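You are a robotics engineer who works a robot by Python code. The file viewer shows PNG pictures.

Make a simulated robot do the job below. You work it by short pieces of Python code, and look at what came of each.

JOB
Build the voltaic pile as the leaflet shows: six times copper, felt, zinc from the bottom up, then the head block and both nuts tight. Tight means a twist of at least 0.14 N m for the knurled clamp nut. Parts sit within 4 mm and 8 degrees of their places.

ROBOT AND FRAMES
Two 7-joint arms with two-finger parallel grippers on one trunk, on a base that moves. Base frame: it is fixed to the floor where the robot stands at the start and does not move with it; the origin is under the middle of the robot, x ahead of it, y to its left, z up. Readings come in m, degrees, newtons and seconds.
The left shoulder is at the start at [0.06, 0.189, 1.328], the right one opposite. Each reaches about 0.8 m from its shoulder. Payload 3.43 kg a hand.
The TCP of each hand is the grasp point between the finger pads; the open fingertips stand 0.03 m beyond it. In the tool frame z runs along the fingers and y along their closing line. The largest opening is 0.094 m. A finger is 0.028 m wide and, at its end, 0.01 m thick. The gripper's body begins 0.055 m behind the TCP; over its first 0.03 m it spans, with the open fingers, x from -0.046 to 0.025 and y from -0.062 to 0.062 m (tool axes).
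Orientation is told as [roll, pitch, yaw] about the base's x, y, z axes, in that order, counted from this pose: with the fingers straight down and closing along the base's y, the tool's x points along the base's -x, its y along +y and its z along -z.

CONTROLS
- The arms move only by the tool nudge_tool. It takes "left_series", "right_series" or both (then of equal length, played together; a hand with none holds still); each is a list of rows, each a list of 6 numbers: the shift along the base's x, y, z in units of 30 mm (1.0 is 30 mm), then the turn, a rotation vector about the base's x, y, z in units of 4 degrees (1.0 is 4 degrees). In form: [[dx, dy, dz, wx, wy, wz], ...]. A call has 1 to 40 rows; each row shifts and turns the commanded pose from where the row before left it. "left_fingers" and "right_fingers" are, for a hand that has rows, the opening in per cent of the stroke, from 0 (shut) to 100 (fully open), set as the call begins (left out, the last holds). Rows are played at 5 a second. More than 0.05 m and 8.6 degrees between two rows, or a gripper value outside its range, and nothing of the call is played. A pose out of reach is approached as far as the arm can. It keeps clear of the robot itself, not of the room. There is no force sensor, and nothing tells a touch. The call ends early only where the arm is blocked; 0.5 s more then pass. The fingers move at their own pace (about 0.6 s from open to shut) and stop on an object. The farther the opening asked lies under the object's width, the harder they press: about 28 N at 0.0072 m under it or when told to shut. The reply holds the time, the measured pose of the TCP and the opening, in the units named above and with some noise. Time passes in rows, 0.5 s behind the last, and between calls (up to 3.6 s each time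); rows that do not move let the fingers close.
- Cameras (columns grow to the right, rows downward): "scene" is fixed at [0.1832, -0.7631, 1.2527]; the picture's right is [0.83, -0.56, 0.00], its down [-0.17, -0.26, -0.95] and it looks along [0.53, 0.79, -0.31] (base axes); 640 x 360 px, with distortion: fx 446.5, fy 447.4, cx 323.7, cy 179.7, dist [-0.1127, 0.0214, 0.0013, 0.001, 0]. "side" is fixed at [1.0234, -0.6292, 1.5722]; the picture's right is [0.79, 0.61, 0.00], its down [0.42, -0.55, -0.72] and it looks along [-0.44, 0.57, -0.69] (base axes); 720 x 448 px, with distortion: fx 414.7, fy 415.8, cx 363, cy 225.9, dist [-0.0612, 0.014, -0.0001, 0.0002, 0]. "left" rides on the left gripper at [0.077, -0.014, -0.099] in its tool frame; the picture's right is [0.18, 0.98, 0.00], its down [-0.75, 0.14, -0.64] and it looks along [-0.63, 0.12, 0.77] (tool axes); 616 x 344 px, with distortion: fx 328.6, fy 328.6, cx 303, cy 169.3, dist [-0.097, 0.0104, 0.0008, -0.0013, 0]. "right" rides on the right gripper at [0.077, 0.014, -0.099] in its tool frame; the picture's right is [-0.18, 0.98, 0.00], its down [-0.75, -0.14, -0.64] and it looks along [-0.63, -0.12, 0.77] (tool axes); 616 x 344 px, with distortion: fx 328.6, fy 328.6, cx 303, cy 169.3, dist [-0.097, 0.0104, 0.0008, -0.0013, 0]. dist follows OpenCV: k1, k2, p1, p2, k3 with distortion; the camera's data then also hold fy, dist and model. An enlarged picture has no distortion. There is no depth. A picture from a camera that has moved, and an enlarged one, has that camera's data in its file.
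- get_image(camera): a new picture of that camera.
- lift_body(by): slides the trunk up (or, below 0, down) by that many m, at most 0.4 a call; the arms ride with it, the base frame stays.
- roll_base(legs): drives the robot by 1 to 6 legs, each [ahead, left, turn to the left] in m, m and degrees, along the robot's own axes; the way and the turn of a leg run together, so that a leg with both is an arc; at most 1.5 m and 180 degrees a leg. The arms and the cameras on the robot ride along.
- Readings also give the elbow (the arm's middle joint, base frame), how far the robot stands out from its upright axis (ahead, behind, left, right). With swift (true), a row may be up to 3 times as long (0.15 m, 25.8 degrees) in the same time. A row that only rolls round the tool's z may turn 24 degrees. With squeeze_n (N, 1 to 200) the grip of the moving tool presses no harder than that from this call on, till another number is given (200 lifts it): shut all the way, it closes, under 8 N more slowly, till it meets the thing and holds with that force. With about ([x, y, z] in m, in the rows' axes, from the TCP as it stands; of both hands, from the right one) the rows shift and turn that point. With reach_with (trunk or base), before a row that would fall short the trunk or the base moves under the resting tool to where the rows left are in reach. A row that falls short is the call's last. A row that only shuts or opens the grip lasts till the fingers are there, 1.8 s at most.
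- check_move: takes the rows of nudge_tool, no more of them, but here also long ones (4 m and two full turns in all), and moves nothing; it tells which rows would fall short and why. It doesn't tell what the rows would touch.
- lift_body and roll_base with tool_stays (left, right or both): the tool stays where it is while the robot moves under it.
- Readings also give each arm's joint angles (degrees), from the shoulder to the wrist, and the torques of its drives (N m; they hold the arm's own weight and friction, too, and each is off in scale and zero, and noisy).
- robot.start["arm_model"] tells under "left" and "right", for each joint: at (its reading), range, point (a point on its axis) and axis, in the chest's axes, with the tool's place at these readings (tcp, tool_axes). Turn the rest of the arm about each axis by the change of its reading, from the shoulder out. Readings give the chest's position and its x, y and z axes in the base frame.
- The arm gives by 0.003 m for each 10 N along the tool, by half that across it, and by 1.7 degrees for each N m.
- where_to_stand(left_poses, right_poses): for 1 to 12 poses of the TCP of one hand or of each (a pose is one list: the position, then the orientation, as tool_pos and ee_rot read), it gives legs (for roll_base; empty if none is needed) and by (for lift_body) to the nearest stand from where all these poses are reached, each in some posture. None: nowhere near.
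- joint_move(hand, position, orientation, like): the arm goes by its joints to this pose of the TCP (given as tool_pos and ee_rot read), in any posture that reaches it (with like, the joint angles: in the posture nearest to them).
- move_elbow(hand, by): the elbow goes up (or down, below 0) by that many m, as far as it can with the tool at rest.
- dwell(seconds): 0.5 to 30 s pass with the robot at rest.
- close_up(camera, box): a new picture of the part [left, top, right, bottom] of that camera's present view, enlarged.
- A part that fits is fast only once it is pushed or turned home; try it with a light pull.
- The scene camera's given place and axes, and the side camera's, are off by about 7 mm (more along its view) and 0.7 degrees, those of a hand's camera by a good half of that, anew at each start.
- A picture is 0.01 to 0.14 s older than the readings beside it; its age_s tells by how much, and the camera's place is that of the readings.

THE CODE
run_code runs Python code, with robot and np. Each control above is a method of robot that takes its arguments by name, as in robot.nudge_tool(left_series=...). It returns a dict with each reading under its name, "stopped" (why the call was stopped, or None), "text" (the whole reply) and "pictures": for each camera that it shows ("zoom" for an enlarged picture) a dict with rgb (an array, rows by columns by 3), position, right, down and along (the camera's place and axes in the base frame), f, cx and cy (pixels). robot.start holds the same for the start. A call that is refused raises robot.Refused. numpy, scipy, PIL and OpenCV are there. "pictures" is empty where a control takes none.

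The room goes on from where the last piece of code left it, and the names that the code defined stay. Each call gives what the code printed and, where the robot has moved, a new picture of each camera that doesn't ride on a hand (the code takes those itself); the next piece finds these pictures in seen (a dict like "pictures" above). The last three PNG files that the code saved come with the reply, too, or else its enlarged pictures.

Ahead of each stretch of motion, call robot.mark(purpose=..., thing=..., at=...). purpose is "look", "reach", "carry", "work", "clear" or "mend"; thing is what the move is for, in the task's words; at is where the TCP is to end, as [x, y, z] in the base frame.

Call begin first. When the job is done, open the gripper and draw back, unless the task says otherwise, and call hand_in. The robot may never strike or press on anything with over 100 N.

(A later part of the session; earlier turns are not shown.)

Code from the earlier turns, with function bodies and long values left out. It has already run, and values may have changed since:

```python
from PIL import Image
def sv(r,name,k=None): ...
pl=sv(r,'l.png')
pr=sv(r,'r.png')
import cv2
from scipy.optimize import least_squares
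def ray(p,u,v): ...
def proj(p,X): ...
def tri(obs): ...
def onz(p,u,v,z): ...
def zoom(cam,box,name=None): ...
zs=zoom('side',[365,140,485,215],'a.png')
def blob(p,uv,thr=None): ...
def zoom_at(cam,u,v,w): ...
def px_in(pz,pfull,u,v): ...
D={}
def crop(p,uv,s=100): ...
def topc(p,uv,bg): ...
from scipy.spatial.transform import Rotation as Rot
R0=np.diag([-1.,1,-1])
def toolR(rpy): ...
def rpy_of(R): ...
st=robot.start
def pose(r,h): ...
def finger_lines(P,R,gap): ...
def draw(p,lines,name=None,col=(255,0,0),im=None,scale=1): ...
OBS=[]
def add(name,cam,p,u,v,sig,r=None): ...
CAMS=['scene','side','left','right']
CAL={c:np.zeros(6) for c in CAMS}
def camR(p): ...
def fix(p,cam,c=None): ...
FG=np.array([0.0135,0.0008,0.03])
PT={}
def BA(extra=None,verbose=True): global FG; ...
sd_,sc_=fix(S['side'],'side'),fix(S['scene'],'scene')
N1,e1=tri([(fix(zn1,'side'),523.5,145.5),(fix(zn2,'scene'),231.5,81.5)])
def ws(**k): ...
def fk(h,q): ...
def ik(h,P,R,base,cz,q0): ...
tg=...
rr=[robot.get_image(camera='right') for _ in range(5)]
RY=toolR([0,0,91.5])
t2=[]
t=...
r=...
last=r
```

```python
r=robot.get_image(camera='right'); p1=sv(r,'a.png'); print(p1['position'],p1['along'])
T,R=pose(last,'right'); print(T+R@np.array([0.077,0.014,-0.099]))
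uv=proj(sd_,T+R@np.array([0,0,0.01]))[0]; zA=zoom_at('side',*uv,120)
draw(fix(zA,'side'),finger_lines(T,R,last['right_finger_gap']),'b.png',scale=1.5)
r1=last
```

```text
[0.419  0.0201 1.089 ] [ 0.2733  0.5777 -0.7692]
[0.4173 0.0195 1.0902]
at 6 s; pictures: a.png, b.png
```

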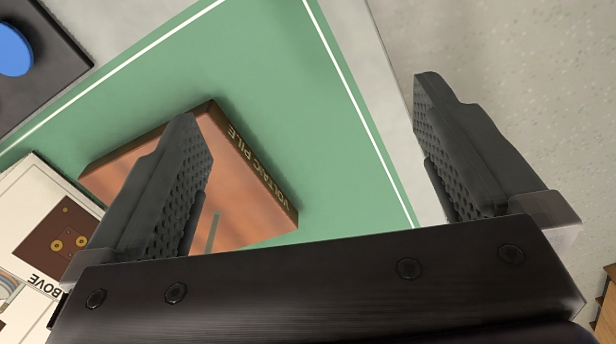

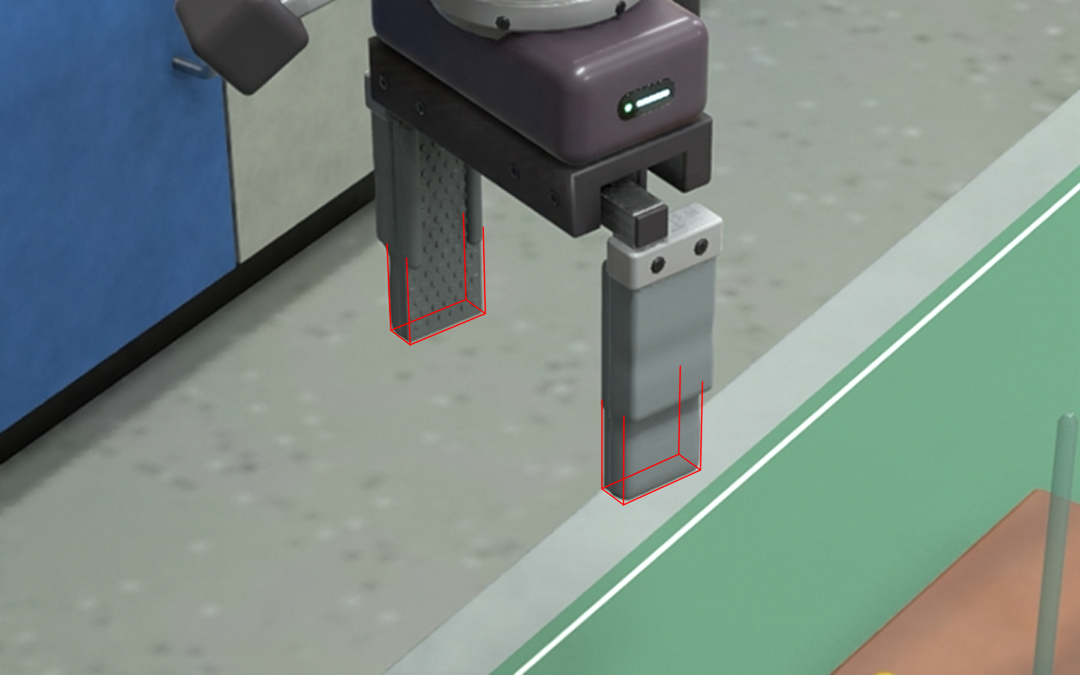

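```python
from scipy.interpolate import CubicSpline
Tm=(np.array(last['right_tool_pos'])+ (np.array(p1['position'])-R@np.array([0.077,0.014,-0.099])))/2
CMD={'right':[Tm.copy(),toolR([0,0.1,75.25])]}
LOG=[]
def smooth_path(W,rad=0.03):
    # polyline with rounded corners (quadratic Beziers); rad may be a list
    W=[np.array(w,float) for w in W]; out=[W[0]]
    for i in range(1,len(W)-1):
        a,b,c=W[i-1],W[i],W[i+1]; rd=rad[i-1] if np.ndim(rad) else rad
        la,lc=np.linalg.norm(a-b),np.linalg.norm(c-b)
        ra=min(rd,la*(1 if i==1 else .5)); rc=min(rd,lc*(1 if i==len(W)-2 else .5))
        p0=b+(a-b)/la*ra; p2=b+(c-b)/lc*rc
        for t in np.linspace(0,1,25): out.append((1-t)**2*p0+2*t*(1-t)*b+t*t*p2)
    out.append(W[-1]); return np.array(out)
def plan(W,Rg=None,rad=0.03,vmax=0.22,acc=0.5,hand='right',vlim=None,rspan=(0,1)):
    P0,Rs=CMD[hand]; Rg=Rs if Rg is None else Rg
    Q=smooth_path([P0]+list(W),rad); s=np.r_[0,np.cumsum(np.linalg.norm(np.diff(Q,axis=0),axis=1))]; L=s[-1]
    ss=np.linspace(0,L,400); QQ=np.stack([np.interp(ss,s,Q[:,i]) for i in range(3)],1); ds=ss[1]
    v=np.full(400,vmax) if vlim is None else np.minimum(vmax,[vlim(q) for q in QQ])
    v[0]=v[-1]=0.004
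    for i in range(1,400): v[i]=min(v[i],np.sqrt(v[i-1]**2+2*acc*ds))
    for i in range(398,-1,-1): v[i]=min(v[i],np.sqrt(v[i+1]**2+2*acc*ds))
    t=np.r_[0,np.cumsum(2*ds/(v[1:]+v[:-1]))]
    rv=Rot.from_matrix(Rg@Rs.T).as_rotvec()
    n=max(1,int(np.ceil(t[-1]/0.2)),int(np.ceil(np.degrees(np.linalg.norm(rv))*1.55/8.3/(rspan[1]-rspan[0]))))
    tt=np.linspace(0,t[-1],n+1); sk=np.interp(tt,t,ss); Pk=np.stack([np.interp(sk,ss,QQ[:,i]) for i in range(3)],1)
    u=np.clip((np.arange(n+1)/n-rspan[0])/(rspan[1]-rspan[0]),0,1); u=3*u*u-2*u**3
    rows=np.hstack([np.diff(Pk,axis=0)/0.03,np.outer(np.diff(u),np.degrees(rv))/4])
    return rows,Pk,Rg
def play(rows,fingers=None,hand='right',quiet=False,**k):
    global last
    rows=np.array(rows,float)
    a={hand+'_series':rows.tolist()}
    if fingers is not None: a[hand+'_fingers']=fingers
    r=robot.nudge_tool(**a,**k); last=r
    P,Rc=CMD[hand]
    for w in rows: P=P+w[:3]*0.03; Rc=Rot.from_rotvec(np.radians(w[3:]*4)).as_matrix()@Rc
    CMD[hand]=[P,Rc]
    e=np.array(r[hand+'_tool_pos'])-P; LOG.append((r['t'],P.copy(),e,r))
    if not quiet or r['stopped']: print('t',r['t'],'cmd',P,'err mm',np.round(e*1000,1),'rot',r[hand+'_ee_rot'],'gap',r[hand+'_finger_gap'],'cz',r['chest position'][2],'q',r[hand+'_joint angles'],'STOPPED '+str(r['stopped']) if r['stopped'] else '')
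    if r['stopped']: raise RuntimeError(r['text'])
    return r
def go(W,Rg=None,fingers=None,hand='right',squeeze_n=None,**k):
    rows,Pk,_=plan(W,Rg,hand=hand,**k)
    return play(rows,fingers,hand,**({} if squeeze_n is None else {'squeeze_n':squeeze_n}))
RY=toolR([0,0,91.5])
d=PT['d_c1']
rows,Pk,_=plan([[0.66,0.015,0.965],[d[0],d[1],0.92]],RY,rad=0.05); print(Pk)
print(robot.check_move(right_series=rows.tolist())['text'])
robot.mark(purpose='reach',thing='first copper disc',at=[d[0],d[1],0.896])
r2=play(rows,fingers=58)
p2=sv(robot.get_image(camera='right'),'a.png')
T,R=CMD['right']
zB=zoom_at('side',*proj(sd_,T+R@np.array([0,0,0.025]))[0],120); zC=zoom_at('scene',*proj(sc_,T+R@np.array([0,0,0.025]))[0],107)
draw(fix(zB,'side'),finger_lines(T,R,last['right_finger_gap']),'b.png',scale=1.5);draw(fix(zC,'scene'),finger_lines(T,R,last['right_finger_gap']),'c.png',scale=1.5);
```

```text
[[0.4513 0.0905 0.9905]
 [0.4608 0.0871 0.9893]
 [0.4878 0.0773 0.986 ]
 [0.527  0.0631 0.9812]
 [0.5668 0.0487 0.9764]
 [0.6066 0.0343 0.9715]
 [0.6459 0.0207 0.963 ]
 [0.6819 0.0099 0.9444]
 [0.7038 0.0043 0.9266]
 [0.7113 0.0025 0.92  ]]
every row is in reach
t 8.9 cmd [0.7113 0.0025 0.92  ] err mm [-1.1 -1.   1.1] rot [0.3, 0.2, 91.6] gap 0.0553 cz 1.1935 q [49.1, 44.9, 18.8, 86.7, 0.0, 29.8, -65.5]
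at 9 s; pictures: scene, side, a.png, b.png, c.png
```

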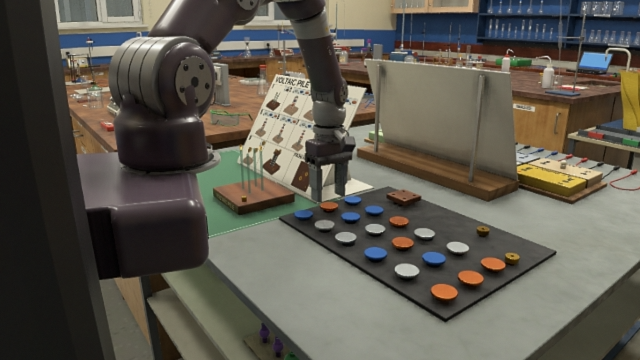

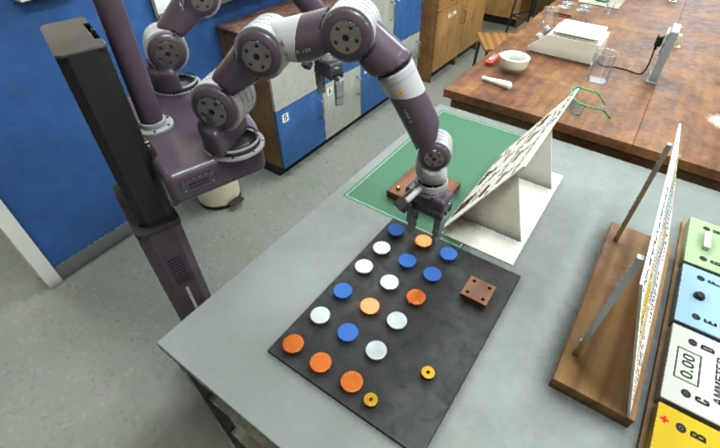

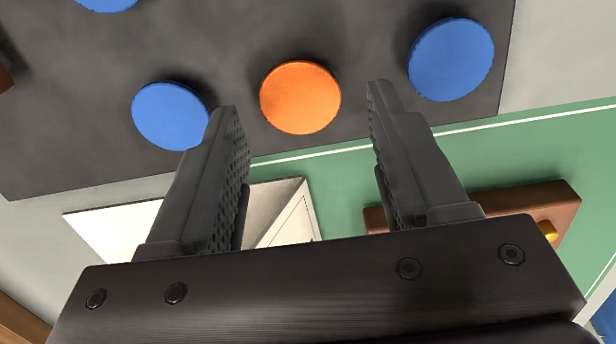

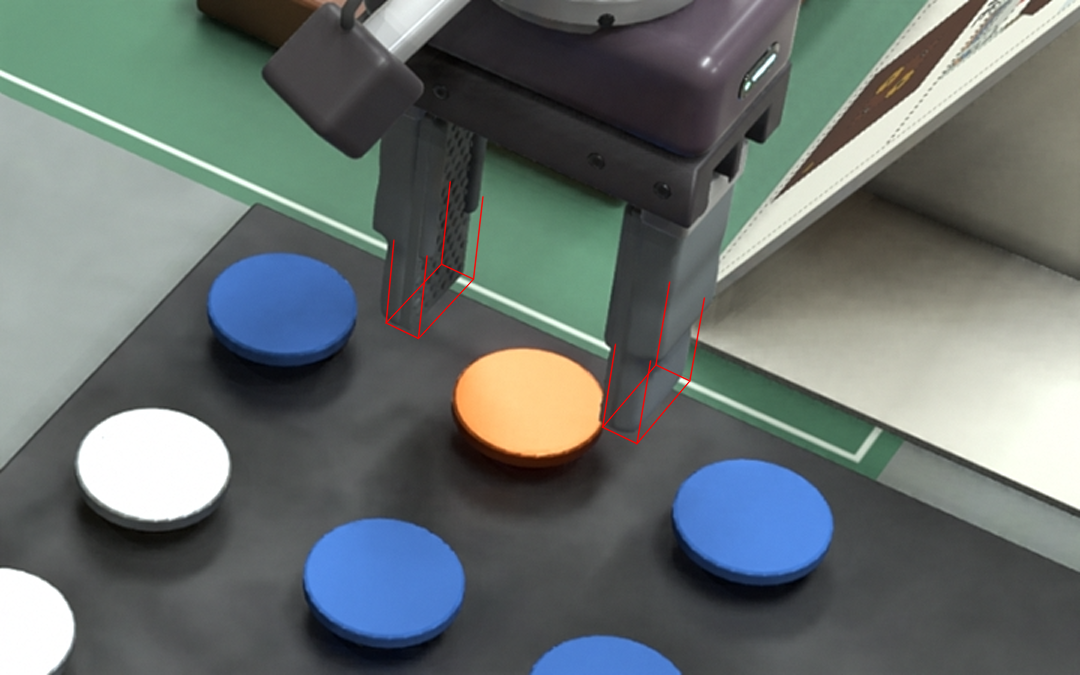

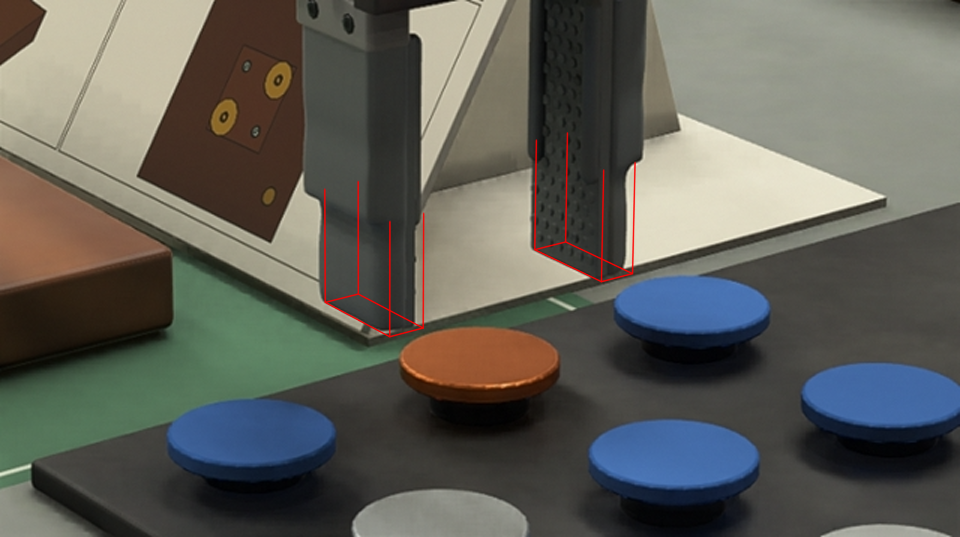

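```python
h1=zoom_at('right',300,110,220); h2=zoom_at('right',450,60,154); h3=zoom_at('right',190,120,154); h4=zoom_at('right',540,200,154)
hf1=zoom_at('right',235,130,154); hf2=zoom_at('right',385,105,154)
Image.fromarray(np.vstack([np.hstack([h1['rgb'],h2['rgb']]),np.hstack([h3['rgb'],h4['rgb']]),np.hstack([hf1['rgb'],hf2['rgb']])])).save('a.png')
for p in (p2,h1,h2): print(p['position'],p['along'])
def big(p,box,s=4,g=0.6):
    im=p['rgb'][box[1]:box[3],box[0]:box[2]]; im=(255*(im/255.)**g).astype(np.uint8); return cv2.resize(im,None,fx=s,fy=s,interpolation=cv2.INTER_CUBIC)
Image.fromarray(np.vstack([big(zB,[230,40,500,310],3),big(zC,[190,0,460,270],3)])).save('b.png')
```

```text
[ 0.6999 -0.0762  1.0198] [ 0.0965  0.6316 -0.7693]
[ 0.6999 -0.0762  1.0198] [ 0.0965  0.6316 -0.7693]
[ 0.6999 -0.0762  1.0198] [ 0.0965  0.6316 -0.7693]
at 9 s; pictures: a.png, b.png
```

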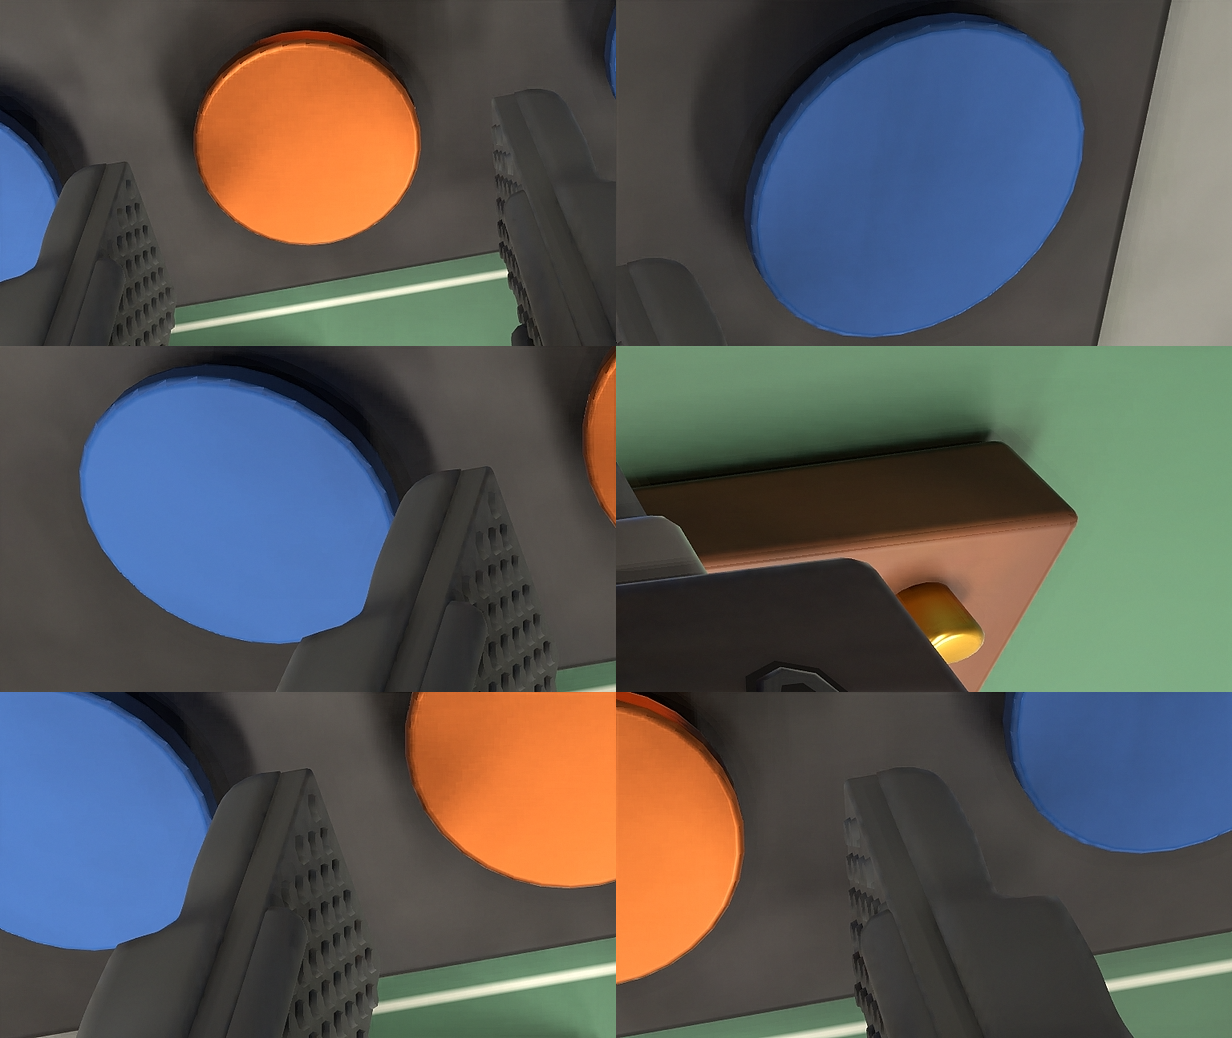

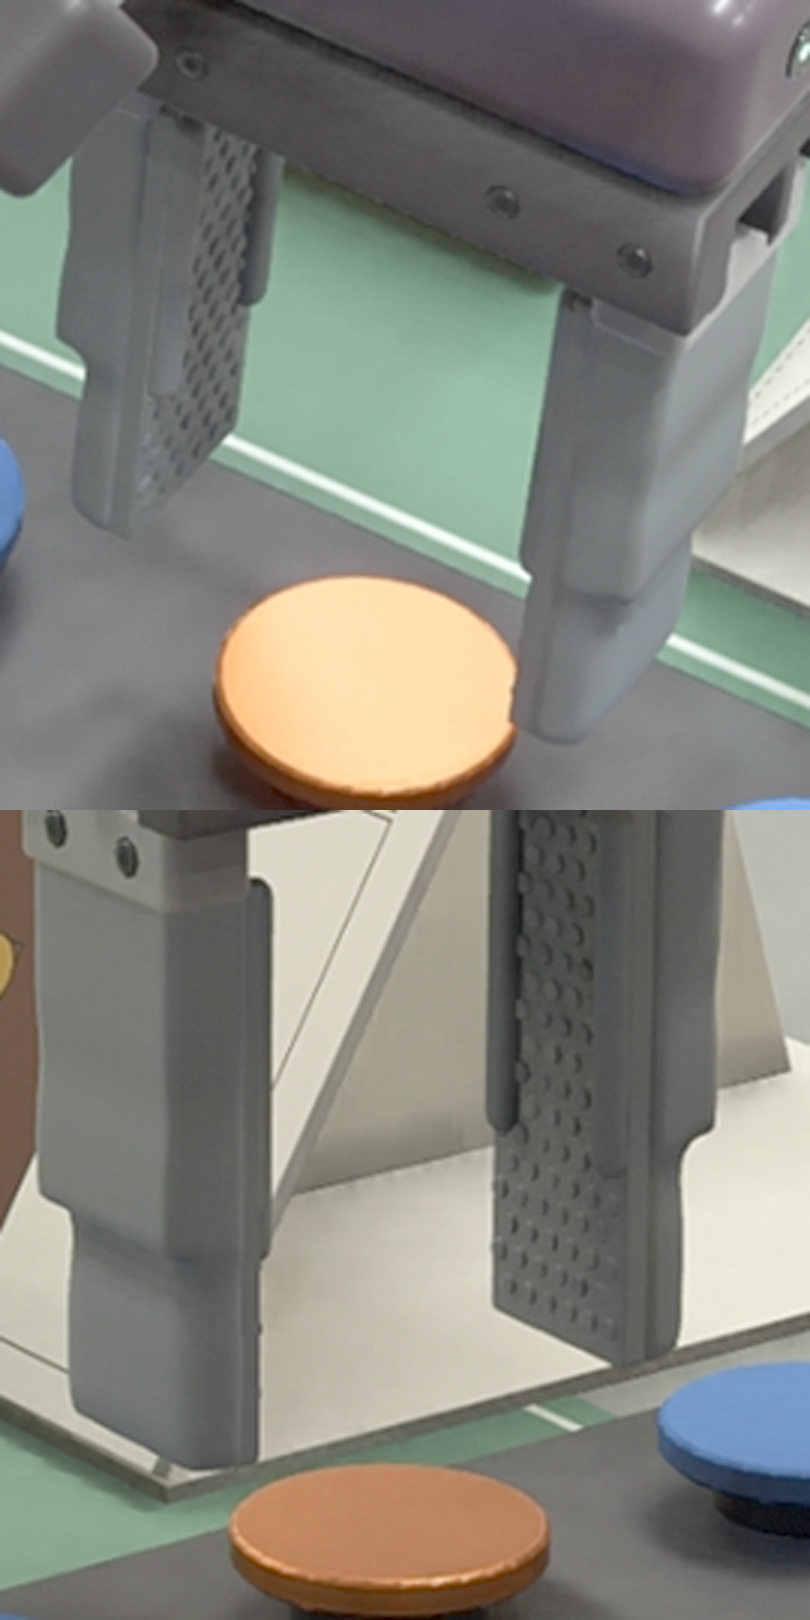

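```python
from scipy.sparse import lil_matrix
def ortho(R): U,_,Vt=np.linalg.svd(R); return U@Vt
CT={'right':(np.array([0.077,0.014,-0.099]),ortho(pose(st,'right')[1].T@camR(pr))),'left':(np.array([0.077,-0.014,-0.099]),ortho(pose(st,'left')[1].T@camR(pl)))}
STOP={}
def newstop(name,hand,r,pic=None):
    T,R=pose(r,hand); Ts=[T]; Rs=[R]
    if pic is not None:
        R2=ortho(camR(pic))@CT[hand][1].T; Ts.append(np.array(pic['position'])-R2@CT[hand][0]); Rs.append(R2)
    STOP[name]=dict(hand=hand,T0=np.mean(Ts,0),R0=Rot.from_matrix(np.array(Rs)).mean().as_matrix(),gap=r[hand+'_finger_gap'],d=np.zeros(6),cmd=CMD[hand][0].copy() if hand in CMD else None)
def stop_pose(n,d=None):
    s=STOP[n]; d=s['d'] if d is None else d
    return s['T0']+d[:3], Rot.from_rotvec(d[3:]).as_matrix()@s['R0']
def handcam(p,T,R,hand='right',c=None):
    q=dict(p); Rc=R@CT[hand][1]; q['position']=T+R@CT[hand][0]; q['right'],q['down'],q['along']=Rc.T
    return fix(q,hand,c)
newstop('L0','left',st,pl); newstop('R0','right',st,pr); newstop('R1','right',r1,p1); newstop('R2','right',r2,p2)
for o in OBS:
    h=o['cam'] if o['cam'] in('left','right') else (o['n'][1] if not isinstance(o['n'],str) else None)
    o['stop']={'left':'L0','right':'R0',None:None}[h]
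def add2(name,cam,p,u,v,sig,stop): add(name,cam,p,u,v,sig); OBS[-1]['stop']=stop
SC=np.array([0.0205,0.047,0.029,-0.0625]) # screws: x, a, b, z
def toolpt(n,gap,fg,sc):
    if n[0]=='F': return np.array([n[2]*fg[0],n[3]*(gap/2+fg[1]),fg[2]])
    return np.array([sc[0],np.sign(n[1])*sc[abs(n[1])],sc[3]])
def BA(verbose=True,show=()):
    global FG,SC
    names=sorted({o['n'] for o in OBS if isinstance(o['n'],str)}); sn=list(STOP)
    x0=np.concatenate([CAL[c] for c in CAMS]+[FG,SC]+[STOP[s]['d'] for s in sn]+[PT[n] for n in names])
    si={s:31+6*i for i,s in enumerate(sn)}; idx={n:31+6*len(sn)+3*i for i,n in enumerate(names)}
    def one(o,x):
        ci=CAMS.index(o['cam'])*6
        if o['stop']: T,R=stop_pose(o['stop'],x[si[o['stop']]:si[o['stop']]+6])
        X=x[idx[o['n']]:idx[o['n']]+3] if isinstance(o['n'],str) else T+R@toolpt(o['n'],STOP[o['stop']]['gap'],x[24:27],x[27:31])
        q=handcam(o['p'],T,R,o['cam'],x[ci:ci+6]) if ci>=12 else fix(o['p'],o['cam'],x[ci:ci+6])
        return (proj(q,X)[0]-o['uv'])/o['s']
    def deps(o):
        ci=CAMS.index(o['cam'])*6; d=list(range(ci,ci+6))
        if o['stop']: d+=list(range(si[o['stop']],si[o['stop']]+6))
        d+=list(range(idx[o['n']],idx[o['n']]+3)) if isinstance(o['n'],str) else list(range(24,31))
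        return d
    def pri(x):
        res=[]; P={n:x[i:i+3] for n,i in idx.items()}
        for i,c in enumerate(CAMS): res.append(x[6*i:6*i+6]/(np.array([.005,.005,.009,.009,.009,.009])*(1 if i<2 else .55)))
        res.append((x[24:27]-[0.0135,0.0008,0.03])/[0.0005,0.0006,0.0003]); res.append((x[27:31]-[0.0205,0.047,0.029,-0.0625])/0.01)
        for s in sn: res.append(x[si[s]:si[s]+6]/np.array([.0007]*3+[.0015]*3))
        for g,s in (([n for n in names if n.startswith('d_')],0.0002),([n for n in names if n in('Ab','Bb','Cb','Db','c1','c2','c3','c4')],0.0005),([n for n in names if n.startswith('hb')],0.0002)):
            z=np.array([P[n][2] for n in g]); res.append((z-z.mean())/s)
        for a in 'ABCD': res.append((P[a+'t']-P[a+'b'])[:2]/0.0003)
        return np.concatenate(res)
    x=x0.copy(); n=len(x)
    p0=pri(x); Jp=np.stack([(pri(x+np.eye(n)[i]*1e-6)-p0)/1e-6 for i in range(n)],1)
    for it in range(6):
        J=np.zeros((2*len(OBS),n)); e=np.zeros(2*len(OBS))
        for k,o in enumerate(OBS):
            e0=one(o,x); w=(1+e0@e0/4)**-0.25; e[2*k:2*k+2]=e0*w
            for i in deps(o):
                y=x.copy(); y[i]+=1e-6; J[2*k:2*k+2,i]=(one(o,y)-e0)/1e-6*w
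        Ja=np.vstack([J,Jp]); ea=np.r_[e,pri(x)]; H=Ja.T@Ja; dx=-np.linalg.solve(H,Ja.T@ea); x=x+dx
        if np.abs(dx).max()<2e-5: break
    for i,c in enumerate(CAMS): CAL[c]=x[6*i:6*i+6].copy()
    FG=x[24:27].copy(); SC=x[27:31].copy()
    for s in sn: STOP[s]['d']=x[si[s]:si[s]+6].copy()
    for nn,i in idx.items(): PT[nn]=x[i:i+3].copy()
    if verbose:
        sd=np.sqrt(np.diag(np.linalg.inv(H)))
        for o in OBS:
            e0=one(o,x)
            if np.abs(e0).max()>1.8: print('  out',o['n'],o['cam'],o['stop'],e0*o['s'])
        print('chi2',ea@ea,len(ea),n)
        for i,c in enumerate(CAMS): print(c,CAL[c][:3]*1000,np.degrees(CAL[c][3:]),'sd',sd[6*i:6*i+3]*1000)
        print('FG',FG,'SC',SC)
        for s in sn: print(s,stop_pose(s)[0],np.round(rpy_of(stop_pose(s)[1]),2),'d',np.round(STOP[s]['d'][:3]*1000,1),'vs cmd',np.round((stop_pose(s)[0]-STOP[s]['cmd'])*1000,1) if STOP[s]['cmd'] is not None else '')
        for nn in show: print(nn,PT[nn],np.round(sd[idx[nn]:idx[nn]+3]*1000,1))
def edge_circle(q,C,r=0.0197,z=None,span=0.0015,chan=None,dbg=None,arc=None):
    # radial search for the strongest bright-to-dark edge round a horizontal circle; returns centre and radius
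    from scipy.ndimage import map_coordinates,gaussian_filter
    im=gaussian_filter(q['rgb'].astype(float).max(2) if chan is None else chan,0.8); C=np.array(C,float); H,W=im.shape
    for it in range(3):
        a=np.radians(np.arange(0,360,3.) if arc is None else arc); rs=r+np.linspace(-span,span,61); P=[];G=[]
        for t in a:
            X=C+np.outer(rs,[np.cos(t),np.sin(t),0]); uv=proj(q,X)
            if uv.min()<1 or uv[:,0].max()>W-2 or uv[:,1].max()>H-2: continue
            v=map_coordinates(im,uv.T[::-1],order=1); g=-np.gradient(gaussian_filter(v,1.5)); i=np.argmax(g)
            if 1<i<59: P.append(X[i]); G.append(g[i])
        P=np.array(P); G=np.array(G); P=P[G>0.3*np.median(G)]
        s=least_squares(lambda x:(np.hypot(P[:,0]-x[0],P[:,1]-x[1])-x[2])*1000,[C[0],C[1],r],loss='cauchy',f_scale=0.15,x_scale=0.001)
        C[:2]=s.x[:2]; r=s.x[2]
        if it==0: span=min(span,0.001)
    if dbg is not None:
        for x in proj(q,P): cv2.circle(dbg,tuple(np.round(x).astype(int)),1,(0,255,0),-1)
    return C,r,float(np.median(np.abs(s.fun)))
T,R=stop_pose('R2'); t=[]
for k,p in (('c1',h1),('f1',h2),('f2',h3)):
    q=handcam(p,T,R); dbg=p['rgb'].copy(); C,rad,e=edge_circle(q,PT['d_'+k],span=0.003,dbg=dbg); print(k,C,(C-PT['d_'+k])*1000,rad,e); t.append(dbg)
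    add2('d_'+k,'right',p,*proj(q,C)[0],2.0,'R2')
Image.fromarray(np.vstack(t)).save('a.png')
add2('c2','right',h4,461,174,4,'R2')
add2(('F','right',1,-1),'right',hf1,308,77,2,'R2'); add2(('F','right',1,1),'right',hf2,229,90,2,'R2')
add2(('F','right',-1,-1),'scene',zC,354.4,165.7,1.2,'R2'); add2(('F','right',1,-1),'scene',zC,398,185,1.5,'R2')
add2(('F','right',1,1),'side',zB,273.4,219.7,1.5,'R2'); add2(('F','right',-1,1),'side',zB,308.4,183,1.5,'R2')
for n,(u,v) in ((-1,(634,261)),(-2,(502,202)),(2,(192,63))): add2(('S',n),'side',zB,u/3+229.7,v/3+39.7,0.8,'R2')
for n,(u,v) in ((1,(383,82)),(2,(420,107)),(-2,(514,171)),(-1,(554,197))): add2(('S',n),'side',zA,u/1.5-.2,v/1.5-.2,1,'R1')
add2(('F','right',1,1),'side',zA,411/1.5,341/1.5,2,'R1'); add2(('F','right',-1,1),'side',zA,481/1.5,312/1.5,2,'R1')
for n,uv in ((-1,(96,298)),(-2,(176,293)),(2,(409,268)),(1,(512,254))): add2(('S',n),'right',pr,*uv,1.5,'R0')
for n,uv in (('c2',(212,100)),('c1',(297,228)),('c3',(79,175))): add2(n,'right',p1,*uv,1.5,'R1')
BA(show=['d_c1','d_f1','d_f2','d_c6','At','Bt','Ct','Dt','Ab'])
```

```text
c1 [0.7118 0.0002 0.871 ] [ 0.4676 -2.2561  0.    ] 0.019713080576833898 0.07328333445236201
f1 [ 0.6387 -0.009   0.871 ] [ 0.7029 -2.4134  0.    ] 0.020187569410420464 0.05430165188222667
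f2 [ 0.7789 -0.0005  0.871 ] [ 0.2021 -2.5645  0.    ] 0.0202895828453261 0.033869386937711646
  out c2 right R1 [-5.1175 11.0812]
  out c3 right R1 [-1.4848  3.5819]
chi2 65.73668877756094 351 160
scene [-5.0838  2.811  -7.1369] [-0.6922  0.1656 -0.2439] sd [1.5976 1.0723 1.7992]
side [ 1.5725 -0.0087 -5.0214] [ 0.3416 -0.2893  0.2797] sd [2.1055 1.6987 1.9876]
left [ 0.3518 -2.3418  6.2022] [-0.1365 -0.1468  0.0437] sd [0.4067 0.4402 0.6457]
right [-1.4699 -1.3746  3.1442] [-0.0473  0.3824  0.1284] sd [0.2223 0.3519 0.5708]
FG [0.0136 0.0009 0.0299] SC [ 0.0247  0.0395  0.0216 -0.0641]
L0 [0.4987 0.0935 1.1112] [-0.1   0.08 -0.03] d [ 0.5  0.1 -0.2] vs cmd 
R0 [ 0.3664 -0.2438  1.1244] [-0.02  0.11 -0.05] d [ 0.1 -0.4 -0.1] vs cmd [-344.9 -246.2  204.4]
R1 [0.4512 0.0902 0.9909] [-0.02  0.13 75.25] d [-0.  -0.2  0.6] vs cmd [-260.1   87.7   70.9]
R2 [0.7102 0.0017 0.9205] [ 0.29  0.25 91.69] d [-0.5  0.6 -0.3] vs cmd [-1.1 -0.7  0.5]
d_c1 [0.7122 0.0018 0.8706] [0.6 0.6 0.7]
d_f1 [ 0.6388 -0.0073  0.8706] [0.5 0.5 0.7]
d_f2 [0.7798 0.0012 0.8706] [0.7 0.6 0.7]
d_c6 [ 0.7972 -0.3762  0.8706] [1.  0.9 0.7]
At [0.5894 0.1578 0.9744] [0.7 0.8 0.9]
Bt [0.5884 0.1933 0.9876] [0.8 1.  1.3]
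Ct [0.6242 0.1589 0.9872] [0.7 0.8 0.8]
Dt [0.6234 0.1938 0.974 ] [0.7 0.9 0.9]
Ab [0.5894 0.1579 0.8749] [0.7 0.8 0.8]
at 9 s; pictures: a.png
```

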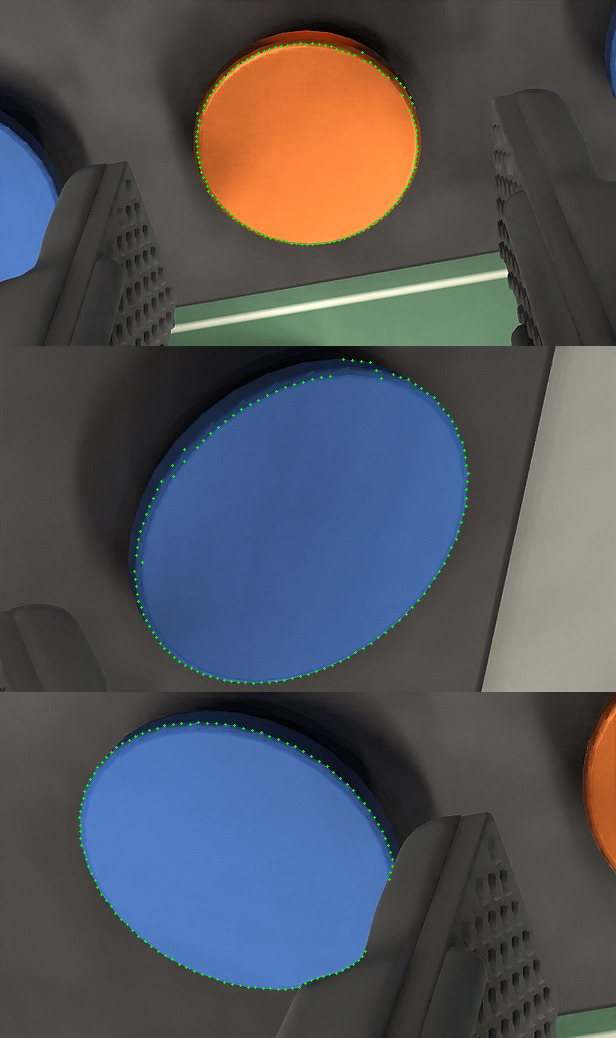

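```python
OBS=[o for o in OBS if not(o['n']=='c2' and o['stop']=='R1')]
BA(verbose=False)
OFF=stop_pose('R2')[0]-STOP['R2']['cmd']; print(OFF,PT['d_c1'])
d=PT['d_c1']; G=np.array([d[0],d[1],0.8945])-OFF
go([G+[0,0,0.012],G],rad=0.01,vmax=0.08,acc=0.3)
r3=play([[0]*6],fingers=39)
p3=sv(robot.get_image(camera='right'),'a.png'); newstop('R3','right',r3,p3)
T,R=stop_pose('R3'); print(T)
h3=zoom_at('right',305,130,200); zC3=zoom_at('scene',*proj(sc_,T+R@np.array([0,0,0.015]))[0],107); zB3=zoom_at('side',*proj(sd_,T+R@np.array([0,0,0.0]))[0],120)
Image.fromarray(cv2.resize(h3['rgb'],None,fx=1.5,fy=1.5,interpolation=cv2.INTER_CUBIC)).save('a.png')
Image.fromarray(big(zC3,[200,60,440,280],4)).save('b.png')
```

```text
[-0.0011 -0.0008  0.0006] [0.7123 0.0018 0.8707]
t 9.9 cmd [0.7134 0.0025 0.8939] err mm [-0.5  0.4 -0. ] rot [0.3, 0.2, 91.6] gap 0.0553 cz 1.1935 q [49.2, 49.0, 19.4, 83.9, 0.0, 28.0, -65.6] 
t 10.6 cmd [0.7134 0.0025 0.8939] err mm [-0.6  0.6  0.2] rot [0.2, -0.1, 91.5] gap 0.04 cz 1.1935 q [49.2, 48.7, 19.5, 84.2, 0.5, 27.5, -66.1] 
[0.7129 0.0023 0.8936]
at 11 s; pictures: scene, side, a.png, b.png
```

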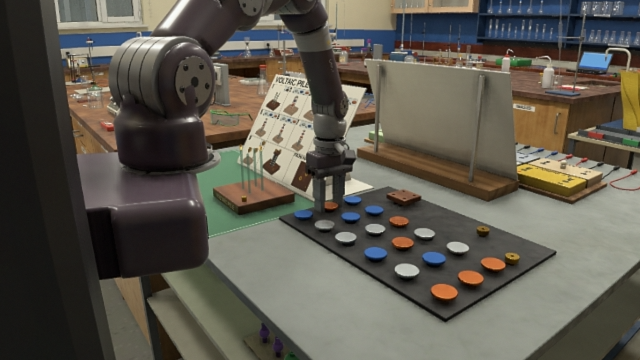

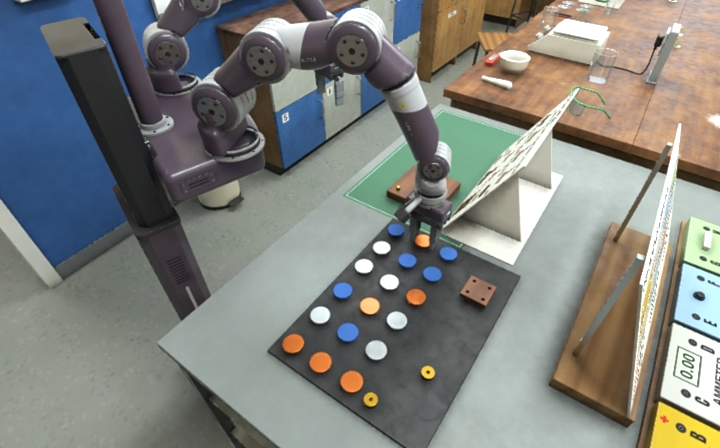

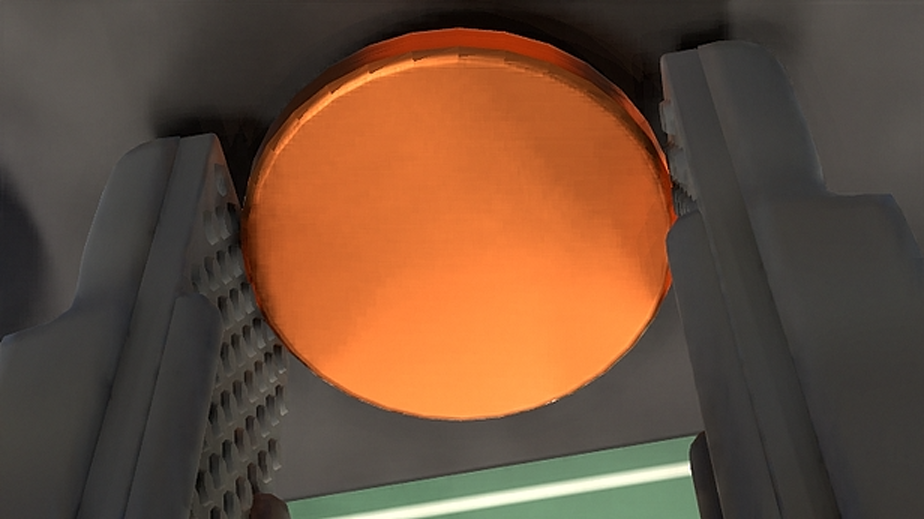

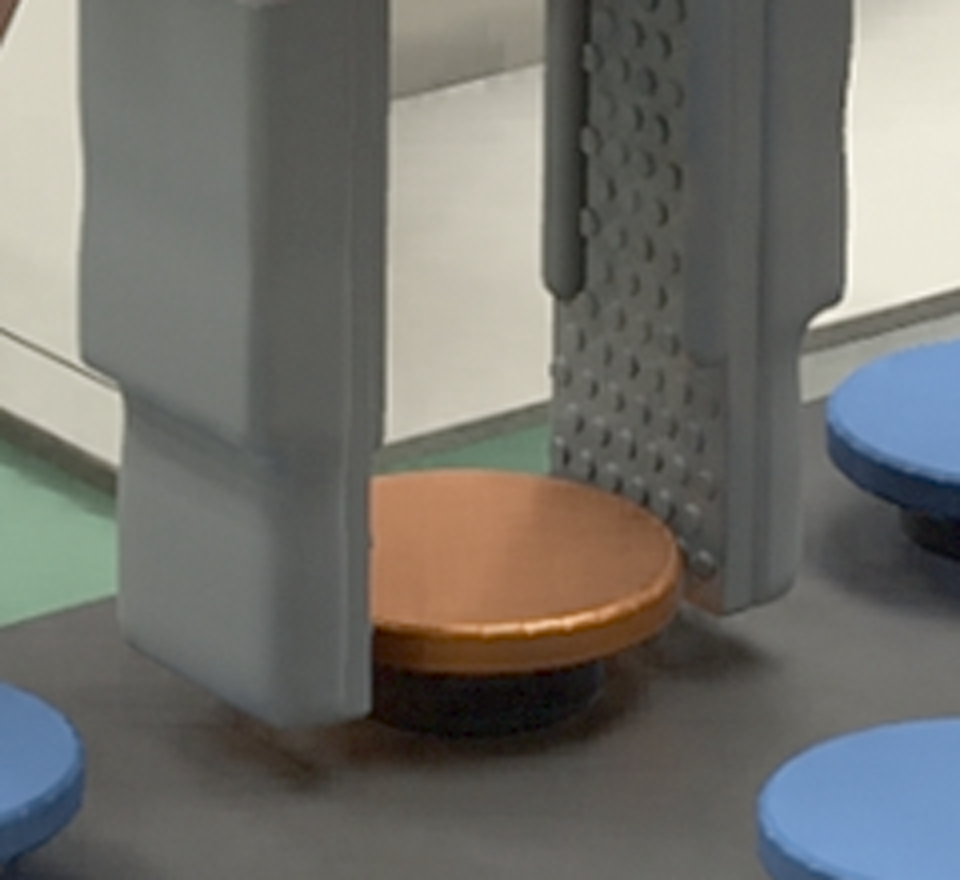

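```python
add2(('F','right',-1,-1),'scene',zC3,0,0,1,'R3'); OBS.pop()
add2(('F','right',1,-1),'scene',zC3,722/4+199.6,616/4+59.6,1.2,'R3'); add2(('F','right',1,1),'scene',zC3,370/4+199.6,713/4+59.6,1.2,'R3')
add2(('F','right',1,-1),'right',h3,216/1.5-.2,133/1.5-.2,1.5,'R3'); add2(('F','right',1,1),'right',h3,661/1.5-.2,55/1.5-.2,1.5,'R3')
BA(show=['d_c1'])
def inhand(p,zt=0.0236,r=0.0197,dbg=None,span=0.003,arc=None):
    # disc centre in tool axes, from the hand camera, with its top at tool z=zt
    q=handcam(p,np.zeros(3),R0); C,rad,e=edge_circle(q,[0,0,-zt],r=r,span=span,dbg=dbg,arc=arc); return R0.T@C,rad,e
T,R=stop_pose('R3'); zt=T[2]-PT['d_c1'][2]; dbg=h3['rgb'].copy(); print('zt',zt,inhand(h3,zt,dbg=dbg)); Image.fromarray(dbg).save('a.png')
rods=np.array([(PT[a+'t']+PT[a+'b'])/2 for a in 'ABCD']); PC=rods.mean(0); print(PC, np.degrees(np.arctan2(*(rods[2]+rods[3]-rods[0]-rods[1])[1::-1])), np.degrees(np.arctan2(*(rods[1]+rods[3]-rods[0]-rods[2])[1::-1])))
```

```text
out c3 right R1 [-1.9596  4.1026]
chi2 48.719765001315785 363 166
scene [-4.933   2.8476 -7.3067] [-0.6861  0.1697 -0.2462] sd [1.5911 1.0669 1.6796]
side [ 1.5842 -0.0331 -5.3833] [ 0.333  -0.2858  0.2711] sd [2.0963 1.6579 1.8333]
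left [ 0.3985 -2.3864  6.3136] [-0.1501 -0.165   0.0444] sd [0.4029 0.4372 0.598 ]
right [-1.4325 -1.3155  3.2463] [-0.0316  0.3631  0.1579] sd [0.2145 0.3471 0.537 ]
FG [0.0136 0.0009 0.0299] SC [ 0.0245  0.0395  0.0216 -0.064 ]
L0 [0.4988 0.0935 1.1113] [-0.1   0.08 -0.03] d [ 0.7  0.  -0.1] vs cmd 
R0 [ 0.3665 -0.2438  1.1244] [-0.03  0.1  -0.04] d [ 0.2 -0.5 -0.1] vs cmd [-344.8 -246.3  204.4]
R1 [0.451  0.0902 0.9908] [-0.    0.15 75.24] d [-0.2 -0.2  0.4] vs cmd [-260.3   87.8   70.8]
R2 [0.7104 0.0016 0.9206] [ 0.28  0.24 91.68] d [-0.3  0.4 -0.2] vs cmd [-0.9 -0.9  0.6]
R3 [0.7126 0.0025 0.8936] [ 0.19 -0.08 91.59] d [-0.2  0.2 -0. ] vs cmd [-0.7 -0.  -0.4]
d_c1 [0.7124 0.0017 0.8706] [0.5 0.5 0.6]
zt 0.02293533431735828 (array([ 0.0007, -0.0001,  0.0229]), np.float64(0.01996783987207072), 0.09793668932093005)
[0.6065 0.1758 0.9279] 1.2773698095885857 91.44094430761248
at 11 s; pictures: a.png
```

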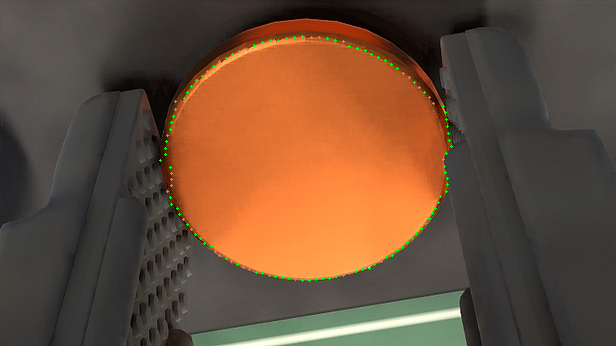

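```python
OFF=np.array([-0.0008,-0.0004,0.0001])
RY=toolR([0,0,91.4])
P0=CMD['right'][0]; H=np.array([PC[0],PC[1],1.030])-OFF
W=[P0+[0,0,0.05],[H[0]+0.015,H[1]-0.075,H[2]],H]
rows,Pk,_=plan(W,RY,rad=[0.04,0.05]); print(Pk)
robot.mark(purpose='carry',thing='first copper disc',at=[PC[0],PC[1],0.937])
r4=play(rows)
p4=sv(robot.get_image(camera='right'),'a.png'); newstop('R4','right',r4,p4)
T,R=stop_pose('R4'); print(T,rpy_of(R))
h4=zoom_at('right',305,85,290); zC4=zoom_at('scene',*proj(sc_,T+R@np.array([0,0,0.02]))[0],107); zB4=zoom_at('side',*proj(sd_,T+R@np.array([0,0,0.0]))[0],120)
Image.fromarray(cv2.resize(h4['rgb'],None,fx=2,fy=2,interpolation=cv2.INTER_CUBIC)).save('a.png')
Image.fromarray(big(zC4,[200,60,440,300],4,0.7)).save('b.png'); Image.fromarray(big(zB4,[210,60,510,400],3,0.7)).save('c.png')
```

```text
[[0.7134 0.0025 0.8939]
 [0.7134 0.0025 0.9033]
 [0.7106 0.0055 0.9295]
 [0.6947 0.0228 0.9612]
 [0.6715 0.0479 0.9835]
 [0.6482 0.0733 1.0055]
 [0.6278 0.1041 1.0226]
 [0.6146 0.141  1.0296]
 [0.6092 0.167  1.0299]
 [0.6073 0.1762 1.0299]]
t 12.8 cmd [0.6073 0.1762 1.0299] err mm [-1.2  1.4  0. ] rot [0.1, 0.0, 91.5] gap 0.04 cz 1.1934 q [23.4, 37.7, 12.0, 83.1, 0.3, 47.0, -39.9] 
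[0.6069 0.1766 1.0291] [ 0.0674 -0.0597 91.6047]
at 13 s; pictures: scene, side, a.png, b.png, c.png
```

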